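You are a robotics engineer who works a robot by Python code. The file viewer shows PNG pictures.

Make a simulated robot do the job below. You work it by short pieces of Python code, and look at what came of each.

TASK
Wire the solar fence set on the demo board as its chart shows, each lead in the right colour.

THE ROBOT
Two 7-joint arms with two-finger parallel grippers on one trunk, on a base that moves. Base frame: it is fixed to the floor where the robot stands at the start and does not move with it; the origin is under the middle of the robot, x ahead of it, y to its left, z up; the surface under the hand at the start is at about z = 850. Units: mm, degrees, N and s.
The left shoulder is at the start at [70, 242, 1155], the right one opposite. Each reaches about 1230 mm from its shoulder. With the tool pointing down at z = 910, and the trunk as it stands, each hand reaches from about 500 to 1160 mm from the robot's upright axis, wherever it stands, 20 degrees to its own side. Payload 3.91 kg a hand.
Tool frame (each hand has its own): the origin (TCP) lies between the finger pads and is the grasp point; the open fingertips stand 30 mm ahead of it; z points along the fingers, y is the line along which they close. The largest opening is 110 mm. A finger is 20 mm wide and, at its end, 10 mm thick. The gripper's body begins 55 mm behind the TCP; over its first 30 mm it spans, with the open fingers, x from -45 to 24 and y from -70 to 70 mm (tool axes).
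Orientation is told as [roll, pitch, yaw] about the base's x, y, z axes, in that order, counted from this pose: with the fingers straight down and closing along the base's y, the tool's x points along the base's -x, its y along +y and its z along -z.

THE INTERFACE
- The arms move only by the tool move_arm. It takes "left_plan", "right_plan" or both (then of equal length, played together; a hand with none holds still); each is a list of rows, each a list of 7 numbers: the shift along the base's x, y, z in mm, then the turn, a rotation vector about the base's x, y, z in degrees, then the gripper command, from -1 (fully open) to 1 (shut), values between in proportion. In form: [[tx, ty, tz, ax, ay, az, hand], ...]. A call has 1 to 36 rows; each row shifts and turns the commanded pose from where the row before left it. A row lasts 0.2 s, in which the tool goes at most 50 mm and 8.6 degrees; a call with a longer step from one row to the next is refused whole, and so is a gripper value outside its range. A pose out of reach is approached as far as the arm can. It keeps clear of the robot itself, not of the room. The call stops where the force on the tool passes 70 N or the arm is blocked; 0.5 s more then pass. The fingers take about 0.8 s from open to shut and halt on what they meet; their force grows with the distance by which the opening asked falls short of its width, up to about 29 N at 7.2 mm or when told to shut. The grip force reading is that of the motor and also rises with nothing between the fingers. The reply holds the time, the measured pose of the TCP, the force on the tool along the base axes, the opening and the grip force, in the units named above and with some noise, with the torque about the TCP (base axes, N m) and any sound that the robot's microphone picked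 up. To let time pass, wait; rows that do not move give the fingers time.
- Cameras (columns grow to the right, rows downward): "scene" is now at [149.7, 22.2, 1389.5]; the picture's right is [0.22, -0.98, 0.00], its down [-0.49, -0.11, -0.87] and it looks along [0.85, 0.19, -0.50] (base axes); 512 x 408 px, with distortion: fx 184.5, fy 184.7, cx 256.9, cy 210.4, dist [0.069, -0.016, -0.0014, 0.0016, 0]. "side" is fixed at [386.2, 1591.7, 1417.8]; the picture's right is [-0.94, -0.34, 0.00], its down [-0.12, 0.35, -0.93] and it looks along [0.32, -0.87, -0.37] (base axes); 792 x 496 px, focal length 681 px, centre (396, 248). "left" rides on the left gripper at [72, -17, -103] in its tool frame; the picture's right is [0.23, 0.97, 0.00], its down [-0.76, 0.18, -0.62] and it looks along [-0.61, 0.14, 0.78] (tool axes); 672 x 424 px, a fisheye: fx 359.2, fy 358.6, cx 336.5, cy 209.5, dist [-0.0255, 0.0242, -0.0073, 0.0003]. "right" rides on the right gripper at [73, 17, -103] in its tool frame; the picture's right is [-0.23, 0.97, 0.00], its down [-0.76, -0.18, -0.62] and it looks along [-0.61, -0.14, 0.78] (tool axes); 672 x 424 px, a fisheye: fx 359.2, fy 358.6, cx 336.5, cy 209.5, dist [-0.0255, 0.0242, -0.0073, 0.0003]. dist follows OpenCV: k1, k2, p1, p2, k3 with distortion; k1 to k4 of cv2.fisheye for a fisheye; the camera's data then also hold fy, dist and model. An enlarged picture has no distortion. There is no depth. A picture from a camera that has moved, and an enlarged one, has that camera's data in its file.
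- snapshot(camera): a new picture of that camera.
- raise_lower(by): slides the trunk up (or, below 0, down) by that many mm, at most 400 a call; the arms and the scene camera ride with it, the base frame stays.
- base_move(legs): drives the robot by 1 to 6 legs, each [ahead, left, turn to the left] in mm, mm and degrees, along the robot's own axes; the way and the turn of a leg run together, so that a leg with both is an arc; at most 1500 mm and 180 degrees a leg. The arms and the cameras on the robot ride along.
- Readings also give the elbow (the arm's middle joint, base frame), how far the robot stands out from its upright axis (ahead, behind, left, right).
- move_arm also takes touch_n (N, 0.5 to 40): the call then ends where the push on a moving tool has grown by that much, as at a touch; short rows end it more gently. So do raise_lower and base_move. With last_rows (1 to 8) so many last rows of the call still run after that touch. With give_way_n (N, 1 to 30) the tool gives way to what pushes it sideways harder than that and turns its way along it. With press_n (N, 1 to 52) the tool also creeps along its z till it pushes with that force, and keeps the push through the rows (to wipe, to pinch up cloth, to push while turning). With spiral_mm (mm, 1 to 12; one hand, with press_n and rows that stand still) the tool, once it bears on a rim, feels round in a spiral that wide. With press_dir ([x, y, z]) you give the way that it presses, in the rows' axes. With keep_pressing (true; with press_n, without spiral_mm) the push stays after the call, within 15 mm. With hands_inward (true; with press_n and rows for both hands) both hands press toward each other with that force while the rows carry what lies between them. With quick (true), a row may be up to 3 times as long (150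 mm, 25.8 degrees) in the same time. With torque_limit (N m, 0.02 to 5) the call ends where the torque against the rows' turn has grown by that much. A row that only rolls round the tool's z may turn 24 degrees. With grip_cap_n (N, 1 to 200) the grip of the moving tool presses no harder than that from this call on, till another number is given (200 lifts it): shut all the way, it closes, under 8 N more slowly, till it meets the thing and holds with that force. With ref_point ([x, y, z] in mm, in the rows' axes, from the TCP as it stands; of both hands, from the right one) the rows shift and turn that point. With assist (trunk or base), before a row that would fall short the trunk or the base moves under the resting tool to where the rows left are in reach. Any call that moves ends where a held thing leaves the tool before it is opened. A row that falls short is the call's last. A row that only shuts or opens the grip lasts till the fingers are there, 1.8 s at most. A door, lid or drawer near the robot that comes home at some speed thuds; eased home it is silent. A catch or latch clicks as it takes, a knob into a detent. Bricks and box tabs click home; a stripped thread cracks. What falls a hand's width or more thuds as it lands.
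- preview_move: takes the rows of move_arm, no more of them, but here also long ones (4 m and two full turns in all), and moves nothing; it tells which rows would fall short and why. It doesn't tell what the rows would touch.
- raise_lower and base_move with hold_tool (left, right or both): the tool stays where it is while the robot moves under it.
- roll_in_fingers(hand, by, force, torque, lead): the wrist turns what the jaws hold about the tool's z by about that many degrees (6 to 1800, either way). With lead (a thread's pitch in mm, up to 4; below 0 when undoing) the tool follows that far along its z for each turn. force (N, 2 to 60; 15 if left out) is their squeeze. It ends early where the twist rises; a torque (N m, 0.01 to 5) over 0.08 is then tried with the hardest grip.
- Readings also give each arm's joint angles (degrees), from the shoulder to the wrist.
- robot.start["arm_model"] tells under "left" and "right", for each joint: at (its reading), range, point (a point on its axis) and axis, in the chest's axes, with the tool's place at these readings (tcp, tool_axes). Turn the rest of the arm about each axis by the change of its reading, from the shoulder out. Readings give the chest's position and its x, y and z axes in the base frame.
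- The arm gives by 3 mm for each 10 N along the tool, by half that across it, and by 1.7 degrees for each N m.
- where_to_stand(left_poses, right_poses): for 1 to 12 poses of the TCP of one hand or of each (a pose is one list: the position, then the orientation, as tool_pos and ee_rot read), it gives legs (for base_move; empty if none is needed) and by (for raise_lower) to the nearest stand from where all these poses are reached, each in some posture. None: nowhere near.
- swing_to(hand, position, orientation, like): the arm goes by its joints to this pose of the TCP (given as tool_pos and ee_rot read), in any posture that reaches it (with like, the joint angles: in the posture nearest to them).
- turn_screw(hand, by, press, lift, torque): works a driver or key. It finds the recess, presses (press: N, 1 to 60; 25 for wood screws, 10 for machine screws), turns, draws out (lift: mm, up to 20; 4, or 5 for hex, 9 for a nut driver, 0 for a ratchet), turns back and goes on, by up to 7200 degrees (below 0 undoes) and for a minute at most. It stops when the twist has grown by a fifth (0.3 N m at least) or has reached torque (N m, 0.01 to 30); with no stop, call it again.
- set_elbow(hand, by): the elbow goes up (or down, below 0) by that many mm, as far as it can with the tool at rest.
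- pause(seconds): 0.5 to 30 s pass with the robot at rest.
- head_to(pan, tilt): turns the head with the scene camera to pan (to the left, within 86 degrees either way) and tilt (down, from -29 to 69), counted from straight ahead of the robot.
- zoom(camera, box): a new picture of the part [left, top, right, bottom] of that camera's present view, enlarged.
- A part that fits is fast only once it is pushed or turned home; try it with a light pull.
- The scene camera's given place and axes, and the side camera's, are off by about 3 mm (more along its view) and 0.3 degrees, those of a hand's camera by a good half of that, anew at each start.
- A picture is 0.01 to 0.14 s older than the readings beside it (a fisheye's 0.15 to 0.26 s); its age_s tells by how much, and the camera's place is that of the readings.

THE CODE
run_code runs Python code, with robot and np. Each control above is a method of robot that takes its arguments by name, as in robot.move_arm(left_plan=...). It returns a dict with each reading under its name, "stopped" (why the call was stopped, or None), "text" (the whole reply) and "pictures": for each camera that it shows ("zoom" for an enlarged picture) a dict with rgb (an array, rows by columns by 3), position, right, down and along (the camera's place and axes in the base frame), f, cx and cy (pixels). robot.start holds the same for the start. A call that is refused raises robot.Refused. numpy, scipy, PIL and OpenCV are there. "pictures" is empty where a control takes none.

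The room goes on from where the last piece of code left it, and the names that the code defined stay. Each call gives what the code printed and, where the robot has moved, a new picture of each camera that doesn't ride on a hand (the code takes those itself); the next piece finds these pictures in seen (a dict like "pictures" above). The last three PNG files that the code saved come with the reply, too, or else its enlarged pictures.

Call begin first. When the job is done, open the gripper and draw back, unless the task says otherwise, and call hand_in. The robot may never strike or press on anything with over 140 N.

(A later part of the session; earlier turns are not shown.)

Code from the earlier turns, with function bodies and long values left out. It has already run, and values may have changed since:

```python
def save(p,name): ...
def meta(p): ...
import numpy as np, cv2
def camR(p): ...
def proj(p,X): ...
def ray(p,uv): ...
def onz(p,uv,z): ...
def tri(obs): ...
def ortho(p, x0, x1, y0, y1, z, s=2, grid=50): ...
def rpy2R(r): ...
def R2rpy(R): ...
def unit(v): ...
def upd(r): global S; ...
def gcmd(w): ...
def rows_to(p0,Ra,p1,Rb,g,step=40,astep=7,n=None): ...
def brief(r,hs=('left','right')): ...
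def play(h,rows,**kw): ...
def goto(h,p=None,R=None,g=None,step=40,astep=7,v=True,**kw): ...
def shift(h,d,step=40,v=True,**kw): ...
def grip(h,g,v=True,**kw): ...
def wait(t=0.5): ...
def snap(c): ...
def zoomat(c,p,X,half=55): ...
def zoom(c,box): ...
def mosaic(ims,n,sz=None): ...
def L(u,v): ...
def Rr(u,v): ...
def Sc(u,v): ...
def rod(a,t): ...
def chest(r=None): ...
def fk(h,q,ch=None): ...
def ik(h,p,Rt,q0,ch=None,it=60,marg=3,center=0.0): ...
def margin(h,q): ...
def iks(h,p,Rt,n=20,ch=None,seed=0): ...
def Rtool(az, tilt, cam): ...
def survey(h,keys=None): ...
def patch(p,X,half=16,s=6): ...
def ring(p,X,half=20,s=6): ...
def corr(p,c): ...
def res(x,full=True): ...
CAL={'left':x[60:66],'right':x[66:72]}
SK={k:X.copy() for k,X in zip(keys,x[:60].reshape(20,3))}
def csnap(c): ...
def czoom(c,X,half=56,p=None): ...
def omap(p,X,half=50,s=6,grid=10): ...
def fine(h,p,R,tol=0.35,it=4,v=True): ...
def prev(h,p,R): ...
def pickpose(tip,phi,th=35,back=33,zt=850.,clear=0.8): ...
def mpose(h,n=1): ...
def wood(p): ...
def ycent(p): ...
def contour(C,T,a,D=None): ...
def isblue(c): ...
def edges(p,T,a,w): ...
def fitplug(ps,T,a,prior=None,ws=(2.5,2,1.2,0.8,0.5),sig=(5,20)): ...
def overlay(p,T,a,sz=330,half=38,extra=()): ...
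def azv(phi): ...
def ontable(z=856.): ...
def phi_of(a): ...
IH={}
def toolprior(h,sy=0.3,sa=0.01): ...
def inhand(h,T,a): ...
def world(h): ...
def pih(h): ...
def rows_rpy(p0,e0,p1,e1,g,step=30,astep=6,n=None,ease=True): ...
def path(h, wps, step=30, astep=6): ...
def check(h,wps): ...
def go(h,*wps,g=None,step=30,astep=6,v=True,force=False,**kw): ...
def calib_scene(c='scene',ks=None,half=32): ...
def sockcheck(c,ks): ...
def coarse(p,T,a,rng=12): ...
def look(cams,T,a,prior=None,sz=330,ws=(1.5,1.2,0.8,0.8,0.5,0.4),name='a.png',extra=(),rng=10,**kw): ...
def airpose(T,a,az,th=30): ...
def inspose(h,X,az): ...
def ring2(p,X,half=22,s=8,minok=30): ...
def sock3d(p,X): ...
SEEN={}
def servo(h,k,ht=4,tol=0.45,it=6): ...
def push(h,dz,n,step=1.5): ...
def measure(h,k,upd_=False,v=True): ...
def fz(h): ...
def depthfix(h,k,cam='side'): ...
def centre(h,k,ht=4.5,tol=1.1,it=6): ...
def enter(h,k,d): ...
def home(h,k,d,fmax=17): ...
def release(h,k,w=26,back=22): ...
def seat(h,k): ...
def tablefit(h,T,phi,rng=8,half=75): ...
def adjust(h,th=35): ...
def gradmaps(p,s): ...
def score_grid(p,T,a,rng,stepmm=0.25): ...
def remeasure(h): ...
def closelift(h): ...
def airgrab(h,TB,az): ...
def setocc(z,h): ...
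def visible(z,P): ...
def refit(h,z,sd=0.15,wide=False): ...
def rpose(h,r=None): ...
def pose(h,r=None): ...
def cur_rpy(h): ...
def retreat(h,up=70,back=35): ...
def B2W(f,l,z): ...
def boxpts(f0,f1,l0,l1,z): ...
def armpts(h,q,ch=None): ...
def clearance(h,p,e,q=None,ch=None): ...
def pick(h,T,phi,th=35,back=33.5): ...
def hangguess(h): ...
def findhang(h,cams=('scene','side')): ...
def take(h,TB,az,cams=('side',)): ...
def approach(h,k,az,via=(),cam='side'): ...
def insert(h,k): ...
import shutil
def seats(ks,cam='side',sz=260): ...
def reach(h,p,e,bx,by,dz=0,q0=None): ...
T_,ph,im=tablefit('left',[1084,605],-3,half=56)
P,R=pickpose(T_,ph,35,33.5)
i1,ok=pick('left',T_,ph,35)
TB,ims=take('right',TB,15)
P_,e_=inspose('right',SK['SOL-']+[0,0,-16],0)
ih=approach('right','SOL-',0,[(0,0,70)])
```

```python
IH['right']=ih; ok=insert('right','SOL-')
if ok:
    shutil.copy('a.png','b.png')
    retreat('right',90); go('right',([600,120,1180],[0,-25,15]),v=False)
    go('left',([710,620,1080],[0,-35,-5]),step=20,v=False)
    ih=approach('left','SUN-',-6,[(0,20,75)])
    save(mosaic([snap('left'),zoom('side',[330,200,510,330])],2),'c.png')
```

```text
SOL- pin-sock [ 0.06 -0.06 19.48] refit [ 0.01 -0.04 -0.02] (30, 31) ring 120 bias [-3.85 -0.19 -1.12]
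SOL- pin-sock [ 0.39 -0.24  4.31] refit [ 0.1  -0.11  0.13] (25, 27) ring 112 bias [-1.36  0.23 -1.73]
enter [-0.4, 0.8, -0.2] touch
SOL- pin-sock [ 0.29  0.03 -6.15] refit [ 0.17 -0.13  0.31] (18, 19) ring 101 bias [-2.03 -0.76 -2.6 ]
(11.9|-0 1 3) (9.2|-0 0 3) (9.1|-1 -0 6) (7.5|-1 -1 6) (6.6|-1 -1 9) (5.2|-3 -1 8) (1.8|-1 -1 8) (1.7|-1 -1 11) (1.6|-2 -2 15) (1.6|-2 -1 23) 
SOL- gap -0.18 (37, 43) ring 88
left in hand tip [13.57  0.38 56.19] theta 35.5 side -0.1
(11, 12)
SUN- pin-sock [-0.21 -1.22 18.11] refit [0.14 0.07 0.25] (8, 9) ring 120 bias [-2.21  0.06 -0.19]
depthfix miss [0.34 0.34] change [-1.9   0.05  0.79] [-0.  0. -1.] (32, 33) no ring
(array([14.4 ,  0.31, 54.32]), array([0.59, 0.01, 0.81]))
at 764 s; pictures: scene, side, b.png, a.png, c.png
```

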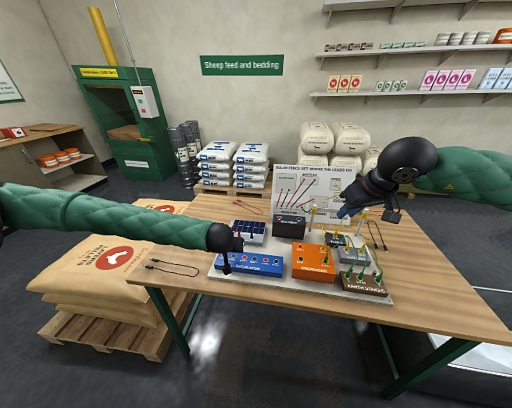

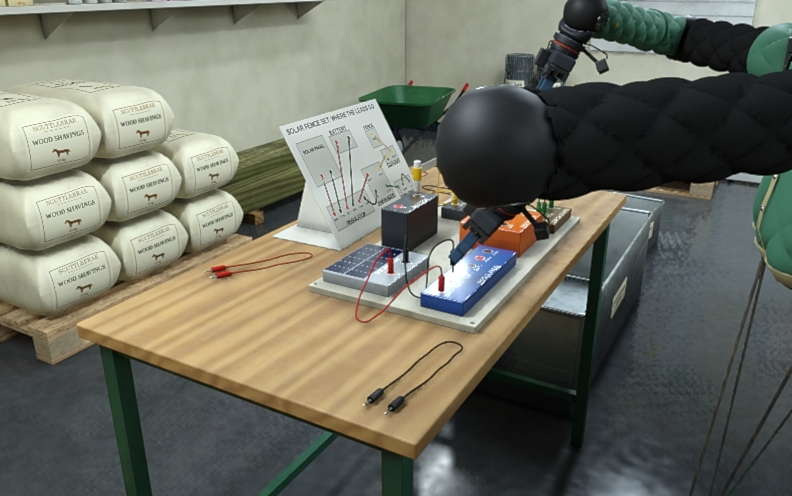

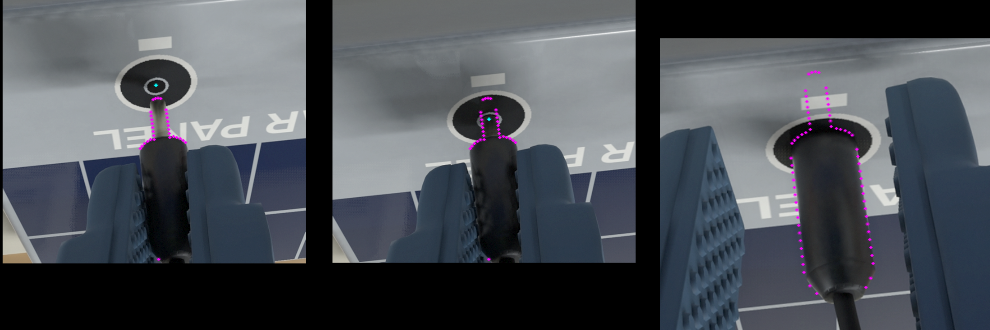

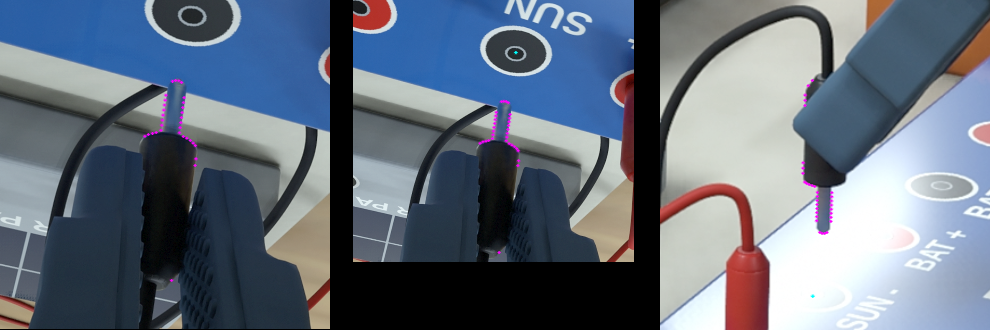

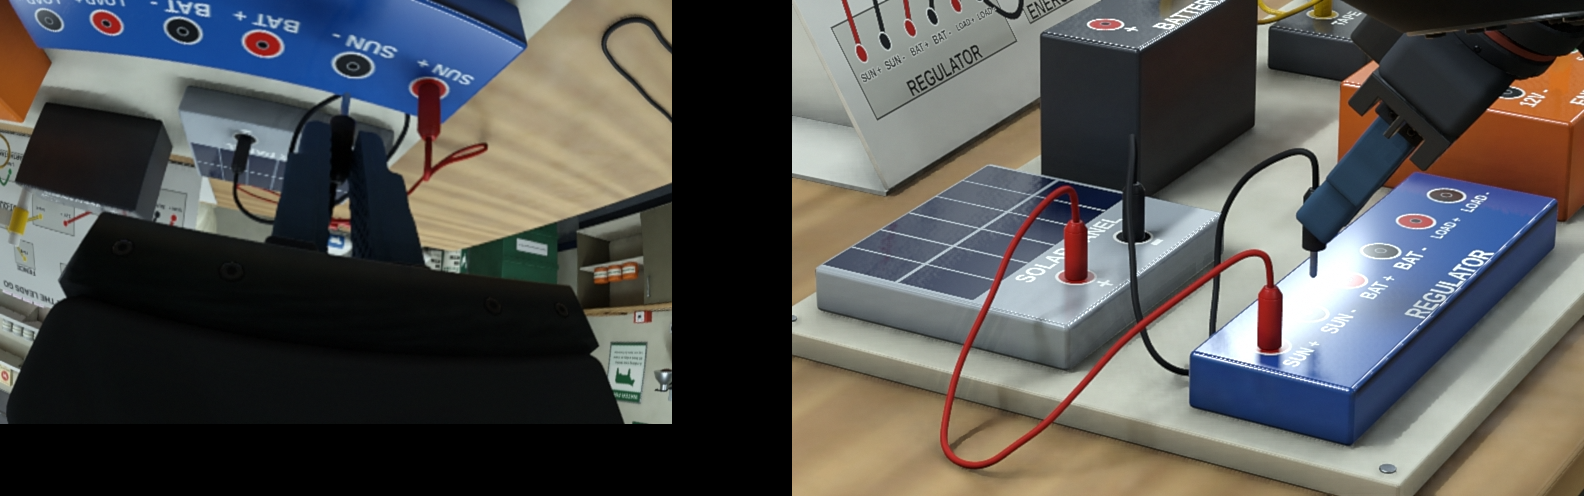

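```python
IH['left']=ih; ok=insert('left','SUN-')
if ok:
    retreat('left',90); go('left',([800,600,1150],[0,-10,-40]),([1060,560,1160],[0,5,-70]),g=-1,v=False); wait()
    T_,ph,im=tablefit('left',[1168,541],51,half=56); save(im,'b.png')
    for th in (35,40):
        P,R=pickpose(T_,ph,th,34); clearance('left',P,R2rpy(R)); print(check('left',[(P+[0,20,150],R2rpy(R)),(P,None)]))
```

```text
SUN- pin-sock [-2.18 -1.24 18.79] refit [-0.09 -0.06 -0.09] (10, 10) ring 120 bias [-2.24  0.06 -0.18]
SUN- pin-sock [ 0.84 -2.83  4.14] refit [-0.17 -2.76 -0.47] (17, 19) ring 114 bias [-0.68 -0.33 -0.68]
SUN- pin-sock [-0.29  0.25  3.25] refit [-0.53 -1.76 -0.97] (13, 18) ring 111 bias [-0.5  -0.61 -0.51]
enter [-0.4, -1.0, 1.3] touch
SUN- pin-sock [-0.35 -0.39 -0.65] refit [-0.26 -2.78 -0.55] (15, 21) ring 111 bias [-0.06  0.22  0.9 ]
NOT ENTERED
at 769 s; pictures: scene, side, a.png
```

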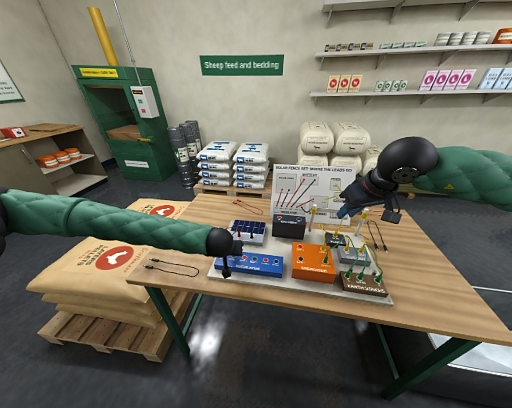

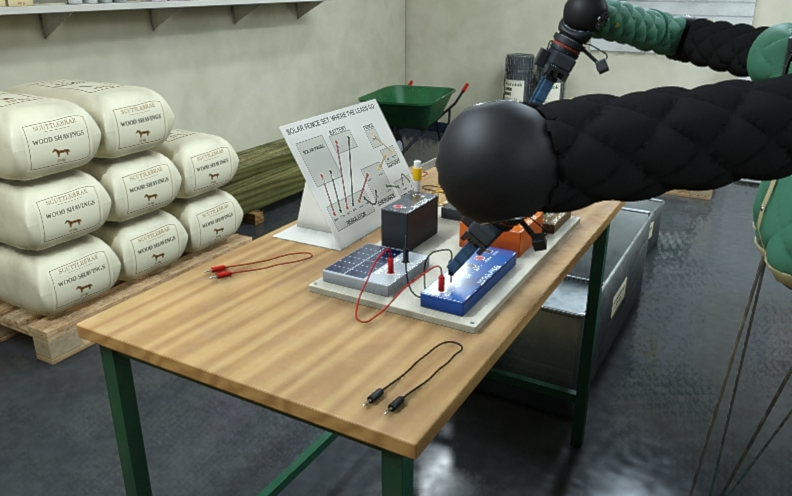

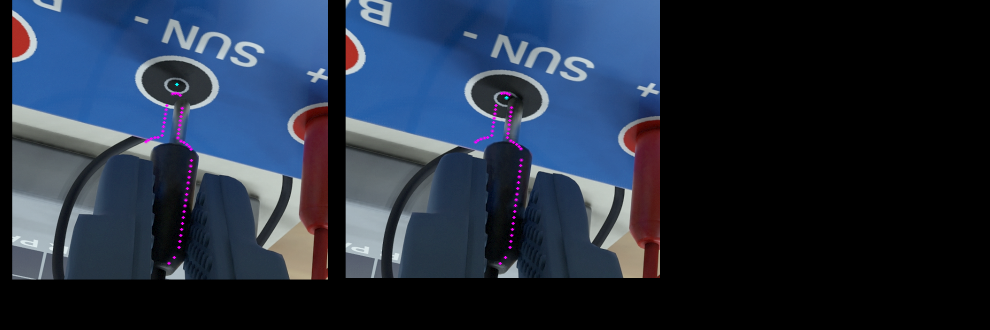

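```python
def measure(h,k,upd_=False,v=True):
    wait(0.5); T,a=world(h); z=czoom(h,T+[0,0,8],78)
    s=sock3d(z,SEEN.get((h,k),SK[k]))
    if s is None: save(z,'a.png'); raise RuntimeError('socket not seen')
    SEEN[h,k]=s[0]
    T1,a1,q=refit(h,z); dd=T1-T
    if np.linalg.norm(dd)>0.7: T1,a1=T,a
    if v: print(k,'pin-sock',T1-s[0],'refit',dd,q,'ring',s[2])
    return T1-s[0],z,T1,a1,s[0]
shift('left',[0,0,5],v=False)
ok=insert('left','SUN-')
if ok:
    retreat('left',90); go('left',([800,600,1150],[0,-10,-40]),([1060,560,1160],[0,5,-70]),g=-1,v=False); wait()
    T_,ph,im=tablefit('left',[1168,541],51,half=56); save(im,'b.png')
    for th in (35,40):
        P,R=pickpose(T_,ph,th,34); clearance('left',P,R2rpy(R)); print(check('left',[(P+[0,20,150],R2rpy(R)),(P,None)]))
```

```text
SUN- pin-sock [-0.17  2.69  4.57] refit [-0.14 -1.69 -0.36] (14, 16) ring 112
SUN- pin-sock [-0.03 -0.25  4.08] refit [-0.06 -1.86 -0.2 ] (13, 16) ring 113
enter [0.6, -1.6, 3.1] free
SUN- pin-sock [ 0.04 -0.1  -4.95] refit [-0.89  0.06 -1.67] (10, 15) ring 112
(7.8|-1 -1 2) (7.0|-0 -0 3) (6.3|-1 -0 5) (5.7|-0 1 8) (2.4|-1 1 8) (0.3|0 0 7) (0.1|1 -0 11) (-0.0|2 2 16) (-0.1|2 2 23) 
SUN- gap -0.10 (18, 27) ring 93
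table plug [1167.43  541.24  856.2 ] 52.0 (64, 64)
left [  84.   -3. -131.   31.   64.  -68.  -74.] miss 0.0 0.0 {'chart': (27, 'wrist')}
every row is in reach
left [  84.   -2. -128.   30.   67.  -67.  -78.] miss 0.0 0.0 {'chart': (37, 'wrist')}
every row is in reach
at 793 s; pictures: scene, side, a.png, b.png
```

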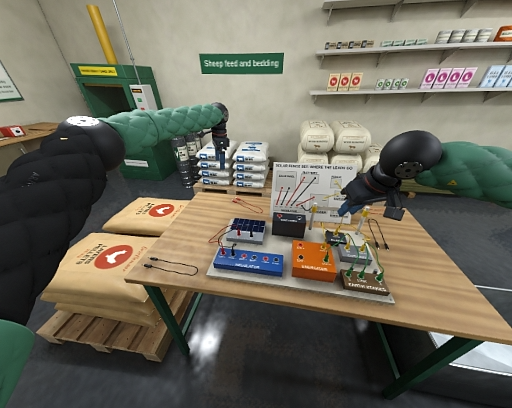

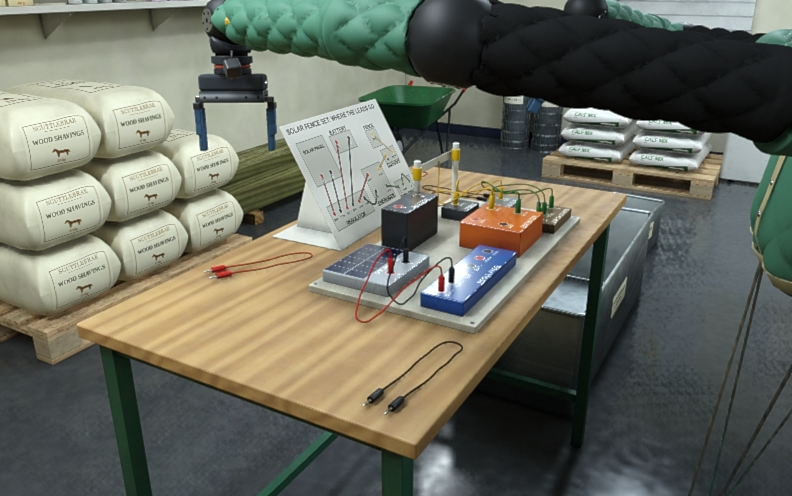

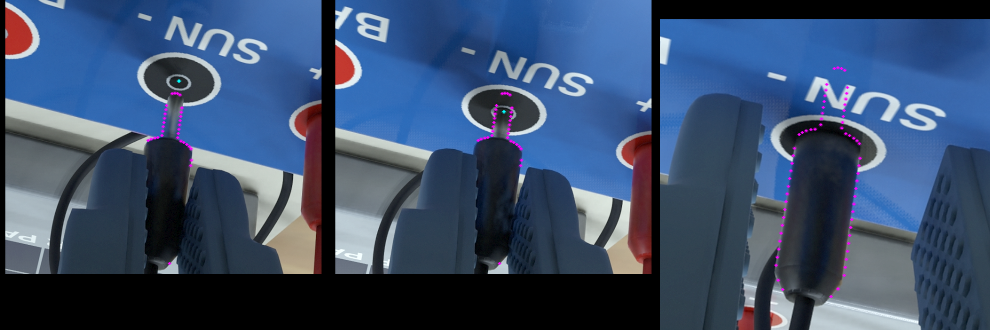

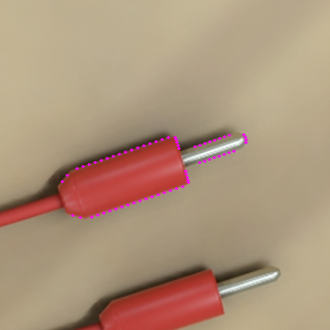

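```python
P,R=pickpose(T_,ph,40,34)
go('left',(P+[0,25,150],R2rpy(R)),g=gcmd(25),v=False)
go('left',(P+[0,0,40],None),step=15,v=False)
i1,ok=pick('left',T_,ph,40,34); ims=[i1]
if ok:
    ims.append(closelift('left'))
    go('left',([1090,560,1080],[0,35,-115]),([1020,570,1260],[0,0,-90]),([930,560,1450],[0,-35,-65]),v=False); wait(1)
    go('left',([700,420,1480],[0,-40,-35]),v=False); wait(5)
    TB,im2=findhang('left'); ims+=im2
save(np.hstack(ims),'a.png')
```

```text
table plug [1164.06  543.44  856.19] 52.1 (61, 64)
down at [1134.64  502.45  878.51] planned [1133.02  503.54  877.74] [0.4, -0.5, 1.2] True
table plug [1166.54  543.18  856.2 ] 52.0 (62, 64)
left in hand tip [16.29  0.38 53.94] theta 40.1 side 0.3
width 10.4 29.2
left in hand tip [15.99  0.57 53.82] theta 40.1 side 0.2
(32, 32)
tri miss [0.27 0.27]
fit [ 739.48  387.5  1077.31] [-0.02  0.01 -1.  ] (73, 100)
guess off [ 1.56 -5.72  2.03]
at 824 s; pictures: scene, side, a.png
```

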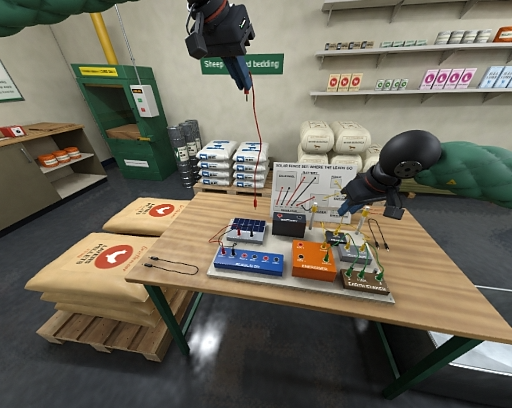

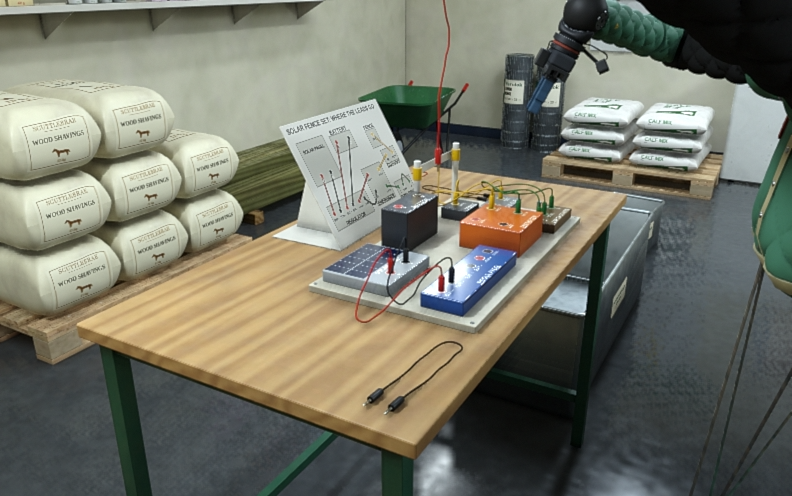

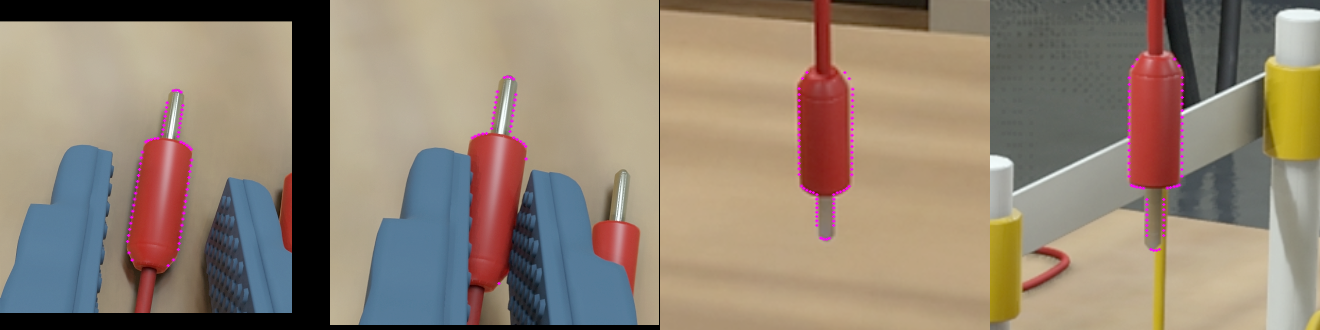

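```python
TB,ims=take('right',TB,20)
ims.append(airgrab('right',TB,20)); save(mosaic(ims,3),'b.png')
go('left',([740,540,1370],[0,-40,-35]),v=False)
go('right',([790,320,1110],[0,-30,15]),v=False)
go('left',([760,510,1190],None),v=False)
P_,e_=inspose('right',SK['B+']+[0,0,-16],10); clearance('right',P_,e_)
ih=approach('right','B+',10,[(0,0,40)])
```

```text
tri miss [0.86 0.86]
fit [ 740.2   387.27 1077.44] [ 0.   -0.01 -1.  ] (107, 117)
open [15.99 -0.6  52.35] (64, 66)
width 11.0 27.5
right in hand tip [16.4  -0.35 52.51] theta 31.3 side 0.3
(30, 31)
right [  77.   40.  -84.  106. -127.   73. -121.] miss 0.2 0.0 {}
right in hand tip [16.43 -0.31 52.55] theta 31.3 side 0.4
(29, 31)
B+ pin-sock [ 2.98 -1.27 17.13] refit [-0.01 -0.03 -0.01] (29, 31) ring 120
depthfix miss [0.1 0.1] change [-1.83 -0.08  1.57] [ 0.01  0.   -1.  ] (63, 65) ring
(array([17.19, -0.09, 50.27]), array([0.51, 0.  , 0.86]))
at 844 s; pictures: scene, side, b.png, a.png
```

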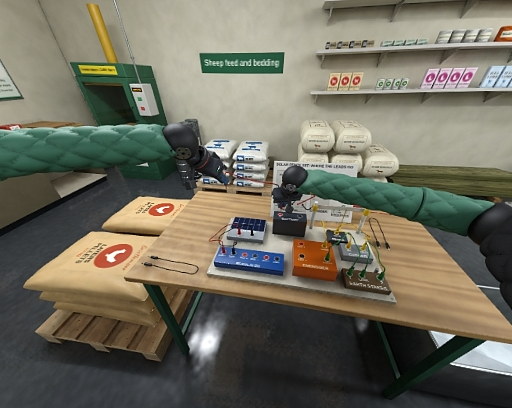

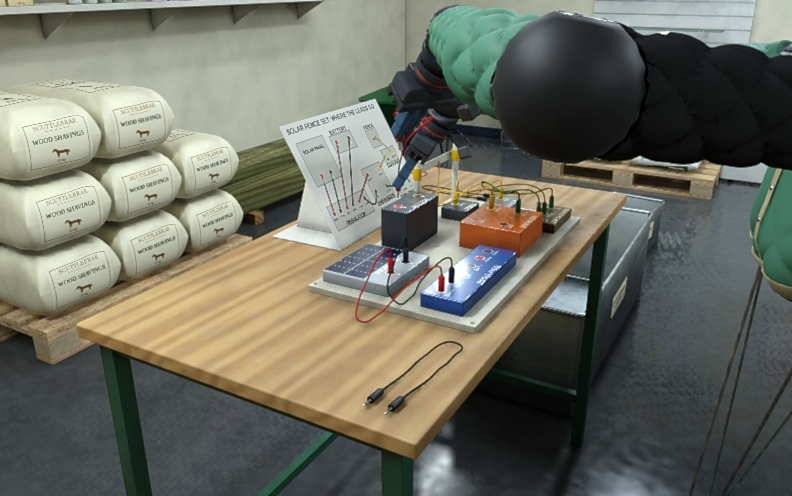

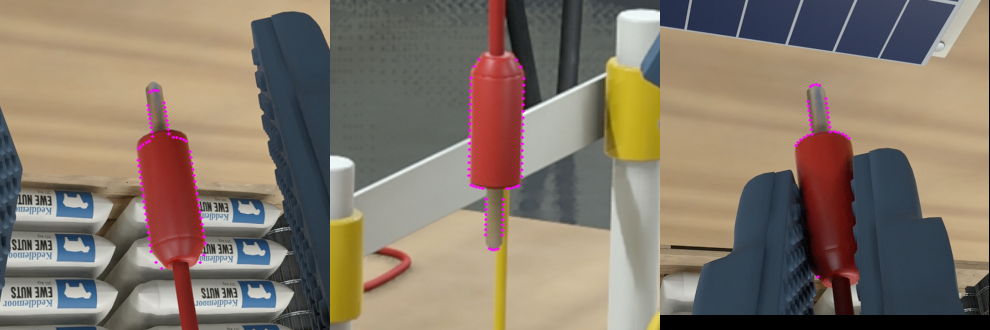

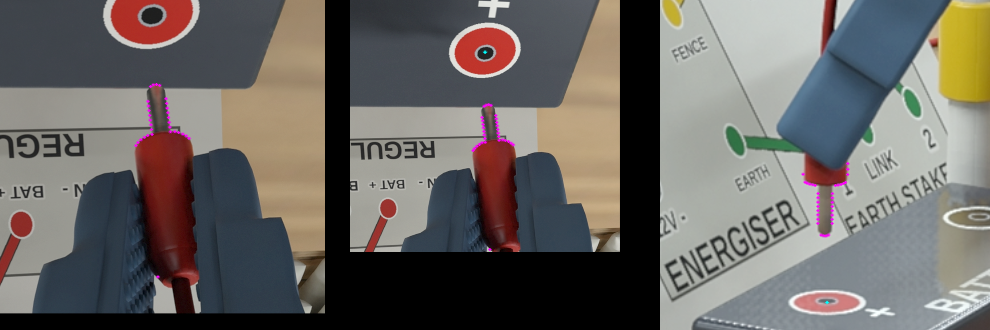

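```python
IH['right']=ih; ok=insert('right','B+')
if ok:
    shutil.copy('a.png','b.png')
    retreat('right',80); go('right',([620,80,1180],[0,-25,15]),v=False)
    go('left',([700,440,1080],[0,-40,-15]),step=20,v=False)
    ih=approach('left','BAT+',-12,[(0,0,60)])
    save(mosaic([snap('left'),zoom('side',[350,170,530,300])],2),'c.png')
```

```text
B+ pin-sock [ 1.11 -1.39 18.65] refit [-0.03 -0.02 -0.03] (31, 31) ring 120
B+ pin-sock [0.03 1.03 3.91] refit [ 0.02 -0.1   0.01] (25, 28) ring 112
enter [0.3, -1.1, 2.0] free
B+ pin-sock [-0.19  0.13 -4.32] refit [-0.    0.    0.07] (20, 26) ring 113
(10.8|-0 -2 3) (7.6|1 -2 2) (6.5|0 -2 4) (6.8|1 -2 7) (4.1|1 -3 9) (2.9|0 -2 8) (0.3|1 -2 10) (0.2|1 -2 13) (0.2|1 -3 17) (0.1|2 -4 20) 
B+ gap 0.03 (41, 46) ring 93
left in hand tip [16.03  0.25 53.86] theta 40.1 side -0.3
(9, 13)
BAT+ pin-sock [ 1.72 -0.3  16.59] refit [-0.04 -0.03  0.05] (14, 17) ring 120
depthfix miss [0.19 0.19] change [-2.18  0.37  0.98] [-0.02  0.   -1.  ] (34, 40) ring
(array([17.08,  0.11, 51.63]), array([0.66, 0.  , 0.76]))
at 873 s; pictures: scene, side, b.png, a.png, c.png
```

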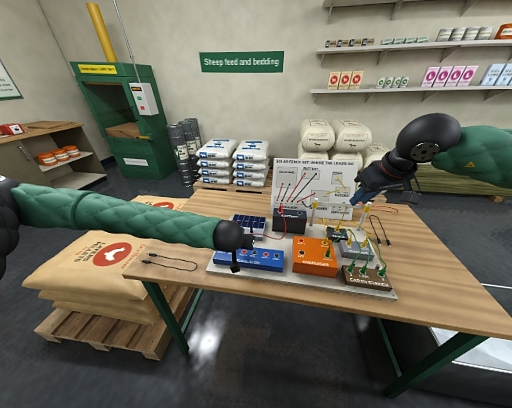

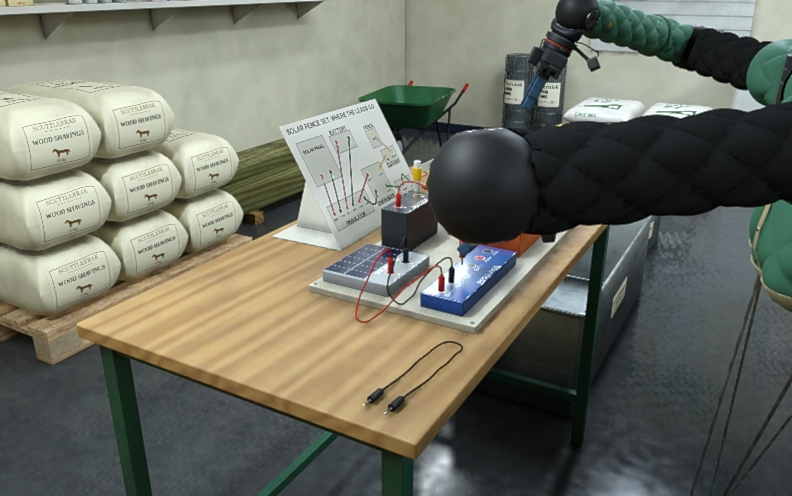

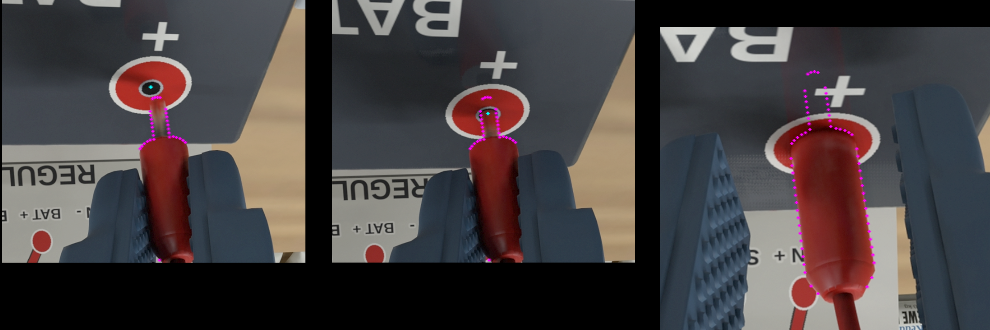

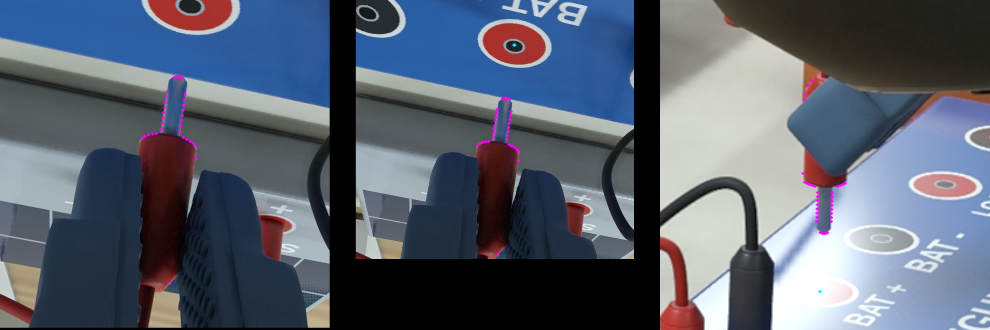

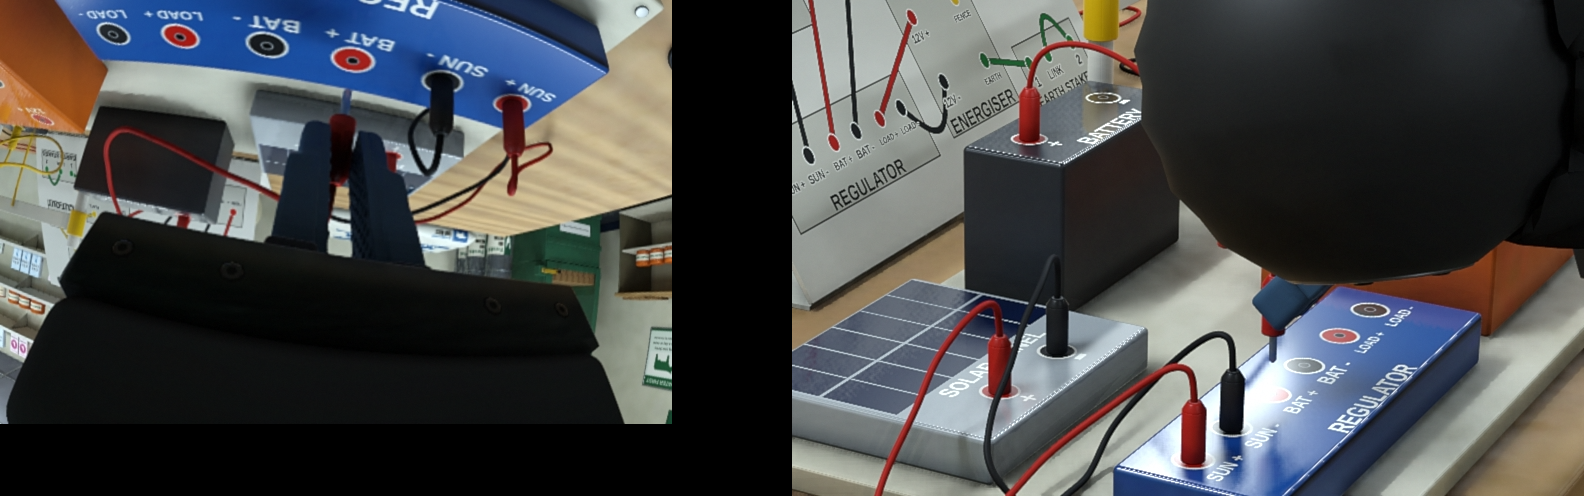

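```python
IH['left']=ih; ok=insert('left','BAT+')
if ok:
    retreat('left',90); go('left',([640,640,1150],[0,-10,-50]),([680,840,1120],[0,10,-95]),g=-1,v=False); wait()
    T_,ph,im=tablefit('left',[674,853],81,half=60); save(im,'b.png')
    for th in (35,):
        P,R=pickpose(T_,ph,th,33.5); q=clearance('left',P,R2rpy(R)); print(fk('left',q)[2][[3,5]]); print(check('left',[(P+[0,20,150],R2rpy(R)),(P,None)]))
```

```text
BAT+ pin-sock [-0.5  -0.03 17.39] refit [-0.07 -0.09 -0.14] (15, 18) ring 120
BAT+ pin-sock [-0.23  0.41  4.68] refit [-0.02  0.05 -0.1 ] (16, 17) ring 113
enter [0.7, -0.4, 3.9] free
BAT+ pin-sock [ 0.24  0.07 -5.55] refit [ 0.02  0.03 -0.02] (27, 29) ring 113
(8.4|-0 -1 2) (6.8|0 -1 2) (4.9|0 0 6) (3.8|0 0 8) (2.0|-0 0 8) (0.1|0 0 8) (-0.7|0 -0 9) (-0.8|1 1 13) (-0.9|0 2 21) 
BAT+ gap -0.00 (41, 45) ring 93
table plug [673.6  851.57 856.2 ] 76.2 (50, 53)
left [  92.   52. -127.  117.   45. -106.  -30.] miss 0.0 0.0 {}
[[ 441.57 1030.37 1254.32]
 [ 623.92  649.68  985.15]]
every row is in reach
at 896 s; pictures: scene, side, a.png, b.png
```

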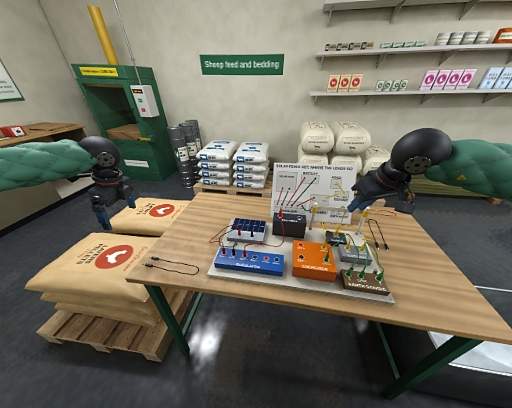

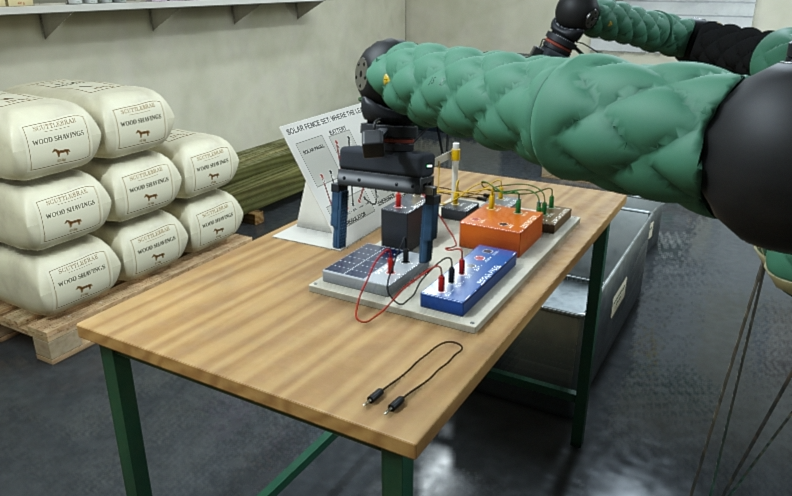

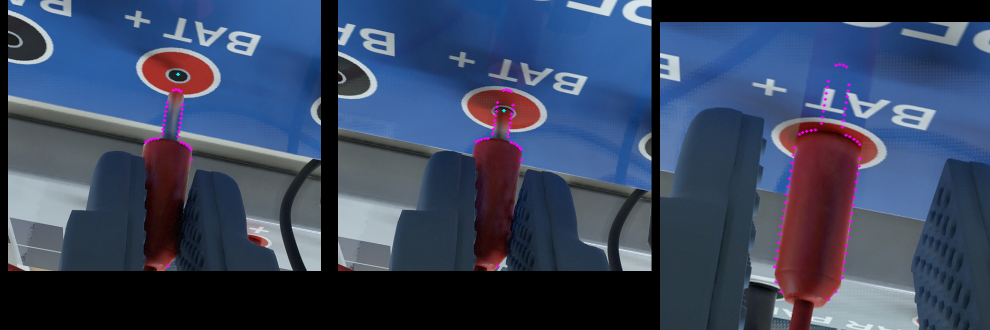

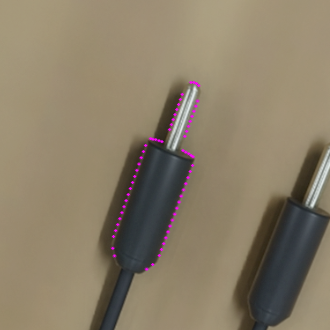

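```python
go('left',(P+[0,0,150],R2rpy(R)),g=gcmd(25),v=False)
go('left',(P+[0,0,40],None),step=15,v=False)
i1,ok=pick('left',T_,ph,35); ims=[i1]
if ok:
    ims.append(closelift('left'))
    go('left',([700,770,1100],[0,35,-100]),([730,750,1280],[0,0,-75]),([730,720,1460],[0,-35,-50]),v=False); wait(1)
    go('left',([700,380,1480],[0,-35,-35]),v=False); wait(5)
    TB,im2=findhang('left'); ims+=im2
save(np.hstack(ims),'a.png')
```

```text
table plug [671.68 852.64 856.2 ] 76.2 (58, 66)
down at [658.23 801.33 876.92] planned [659.22 801.81 876.2 ] [0.6, -0.1, 1.3] True
table plug [671.08 852.5  856.2 ] 76.3 (56, 63)
left in hand tip [12.79  0.22 55.23] theta 34.5 side -0.2
width 10.5 29.1
left in hand tip [12.86  0.28 55.27] theta 34.8 side 0.0
(27, 30)
tri miss [0.45 0.45]
fit [ 744.29  350.83 1072.62] [-0.02  0.02 -1.  ] (84, 113)
guess off [ 5.83 -1.23 -3.87]
at 928 s; pictures: scene, side, a.png
```

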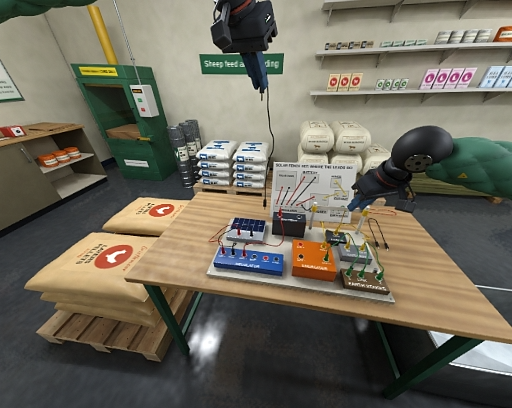

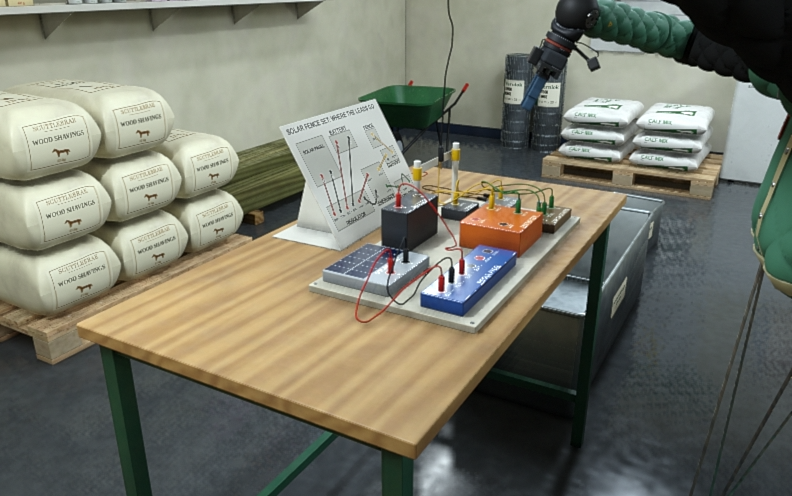

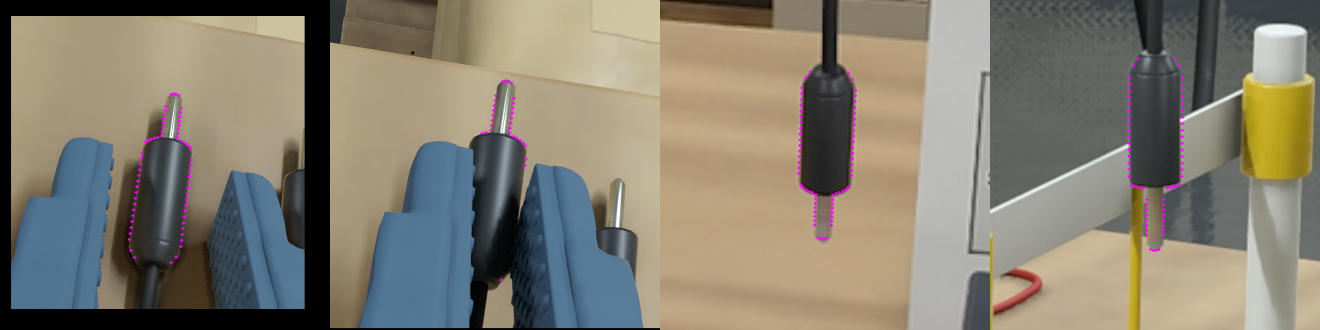

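```python
TB,ims=take('right',TB,15)
ims.append(airgrab('right',TB,15)); save(mosaic(ims,3),'b.png')
go('left',([740,490,1370],[0,-35,-35]),v=False)
go('right',([780,260,1130],[0,-30,5]),v=False)
go('left',([760,450,1230],None),v=False)
go('right',([810,210,1110],[0,-30,-5]),v=False)
go('left',([760,420,1170],None),v=False)
P_,e_=inspose('right',SK['B-']+[0,0,-16],-8); clearance('right',P_,e_)
ih=approach('right','B-',-8,[(0,0,40)])
```

```text
tri miss [0.57 0.57]
fit [ 744.21  350.29 1071.62] [-0.04  0.01 -1.  ] (98, 109)
open [14.13 -0.83 53.49] (58, 63)
width 10.7 26.1
right in hand tip [13.86 -0.21 53.37] theta 31.2 side 0.4
(28, 28)
right [  80.   46.  -88.  110. -129.   78. -105.] miss 0.2 0.0 {'fence': (61, 'body')}
right in hand tip [13.92 -0.26 53.42] theta 31.4 side 0.1
(27, 29)
B- pin-sock [ 1.29  0.63 17.4 ] refit [-0.07 -0.02 -0.11] (30, 31) ring 120
depthfix miss [0.02 0.02] change [-1.14  0.3   0.77] [-0.02  0.   -1.  ] (61, 63) ring
(array([14.64, -0.15, 52.22]), array([0.53, 0.  , 0.85]))
at 952 s; pictures: scene, side, b.png, a.png
```

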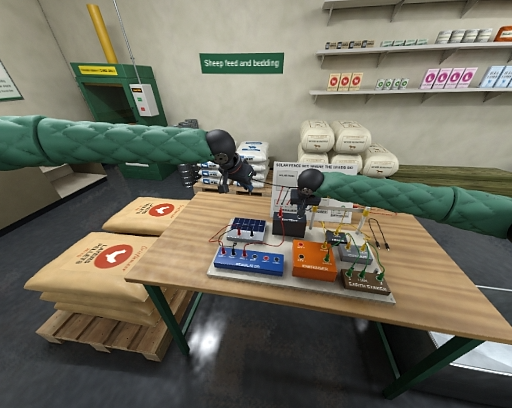

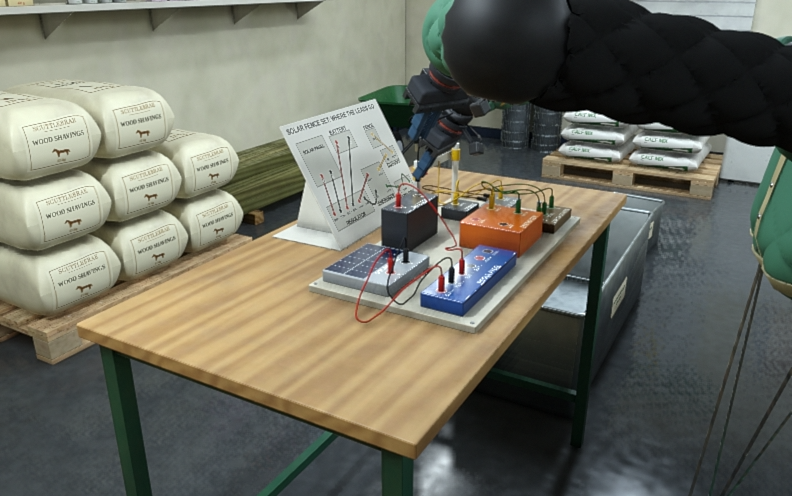

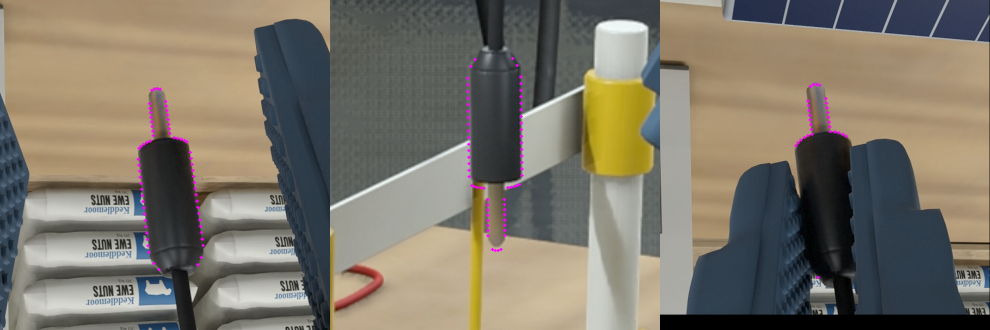

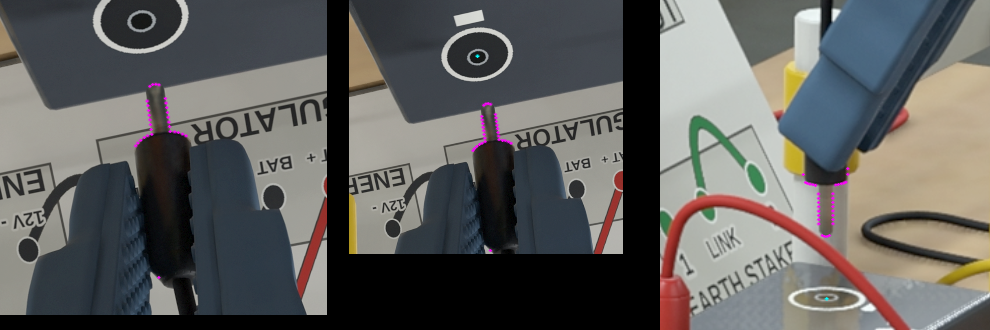

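```python
IH['right']=ih; ok=insert('right','B-')
if ok:
    shutil.copy('a.png','b.png')
    retreat('right',90,25); go('right',([620,40,1180],[0,-25,15]),v=False)
    go('left',([670,380,1070],[0,-35,-15]),step=20,v=False)
    ih=approach('left','BAT-',-12,[(-8,0,60),(-4,0,10)])
    save(mosaic([snap('left'),zoom('side',[350,170,530,300])],2),'c.png')
```

```text
B- pin-sock [ 0.19  0.91 18.14] refit [ 0.02 -0.   -0.01] (29, 30) ring 120
B- pin-sock [ 0.55 -0.12  5.11] refit [ 0.01 -0.04 -0.02] (29, 30) ring 112
enter [-0.1, -2.5, 3.6] free
B- pin-sock [ 0.19  0.02 -5.25] refit [ 0.07 -0.07  0.11] (19, 23) ring 113
(9.3|0 -1 4) (7.7|0 -2 4) (5.8|0 1 6) (5.3|0 -0 9) (4.9|0 1 10) (2.5|-0 0 8) (0.9|0 -0 10) (0.8|0 -0 14) (0.8|1 -1 17) (0.7|1 -2 22) 
B- gap 0.08 (38, 43) ring 94
left in hand tip [13.53  3.76 55.14] theta 34.8 side 0.1
(9, 14)
BAT- pin-sock [ 1.41  5.29 17.12] refit [0.1  0.42 0.11] (8, 10) ring 120
depthfix miss [0.6 0.6] change [-2.63 -3.7   1.35] [-0.01  0.01 -1.  ] (26, 30) ring
(array([14.16,  0.03, 52.91]), array([0.58, 0.01, 0.81]))
at 980 s; pictures: scene, side, b.png, a.png, c.png
```

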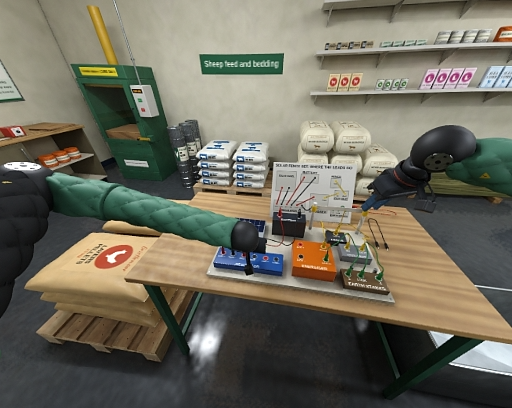

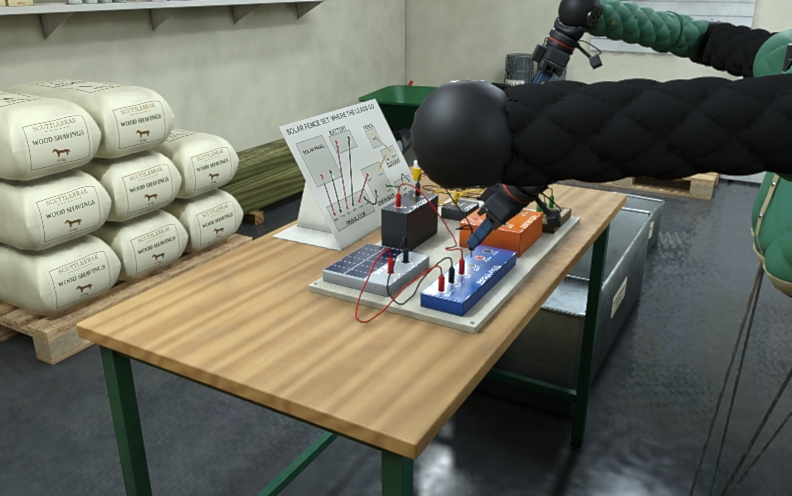

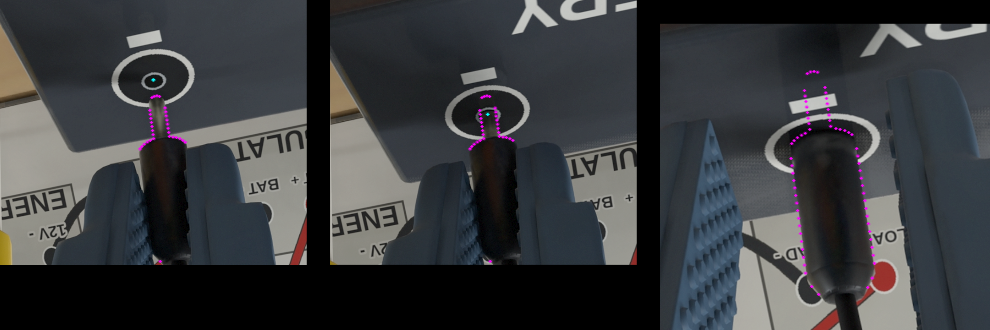

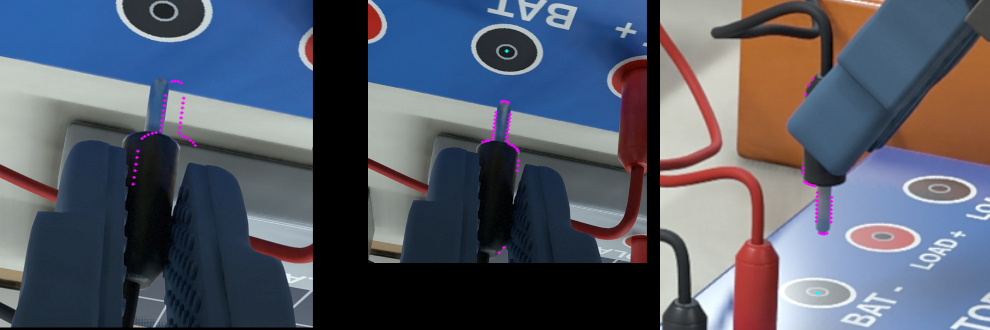

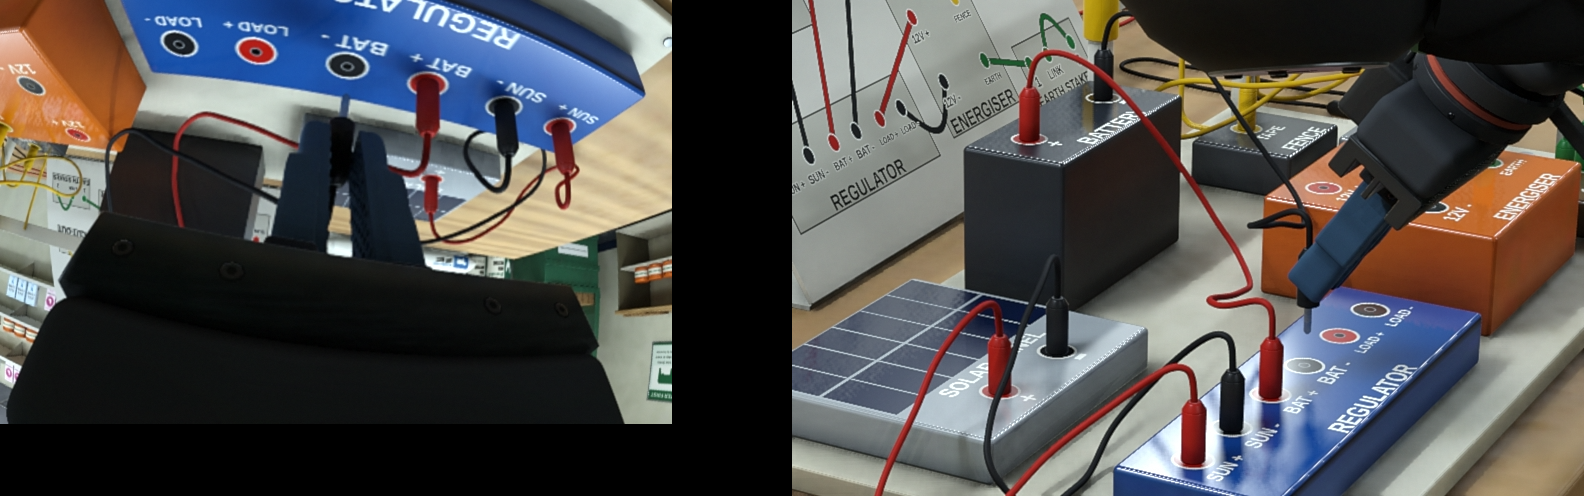

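```python
IH['left']=ih; ok=insert('left','BAT-')
if ok:
    retreat('left',90); go('left',([660,300,1150],[0,0,-15]),g=-1,v=False); wait()
    zA=corr(zoom('left',[130,0,530,252]),CAL['left']); save(mosaic([ortho(zA,590,900,80,480,920,s=1.8),zoom('scene',[255,195,345,285])],2),'b.png')
```

```text
BAT- pin-sock [-1.26  1.23 18.35] refit [-0.1  -0.32 -0.05] (10, 12) ring 120
BAT- pin-sock [-0.05  0.08  4.9 ] refit [-0.05  0.82 -0.22] (8, 9) ring 113
enter [0.1, -1.7, 3.3] free
BAT- pin-sock [-0.03 -0.02 -5.04] refit [-0.92  0.03 -1.67] (12, 16) ring 113
(8.7|-1 -1 2) (7.8|-0 0 2) (6.0|0 -1 5) (5.0|-2 -0 8) (4.0|-1 1 10) (-0.3|0 2 7) (0.3|-1 1 10) (0.2|0 2 16) (0.2|-3 3 20) 
BAT- gap -0.03 (14, 26) ring 93
at 1000 s; pictures: scene, side, a.png, b.png
```

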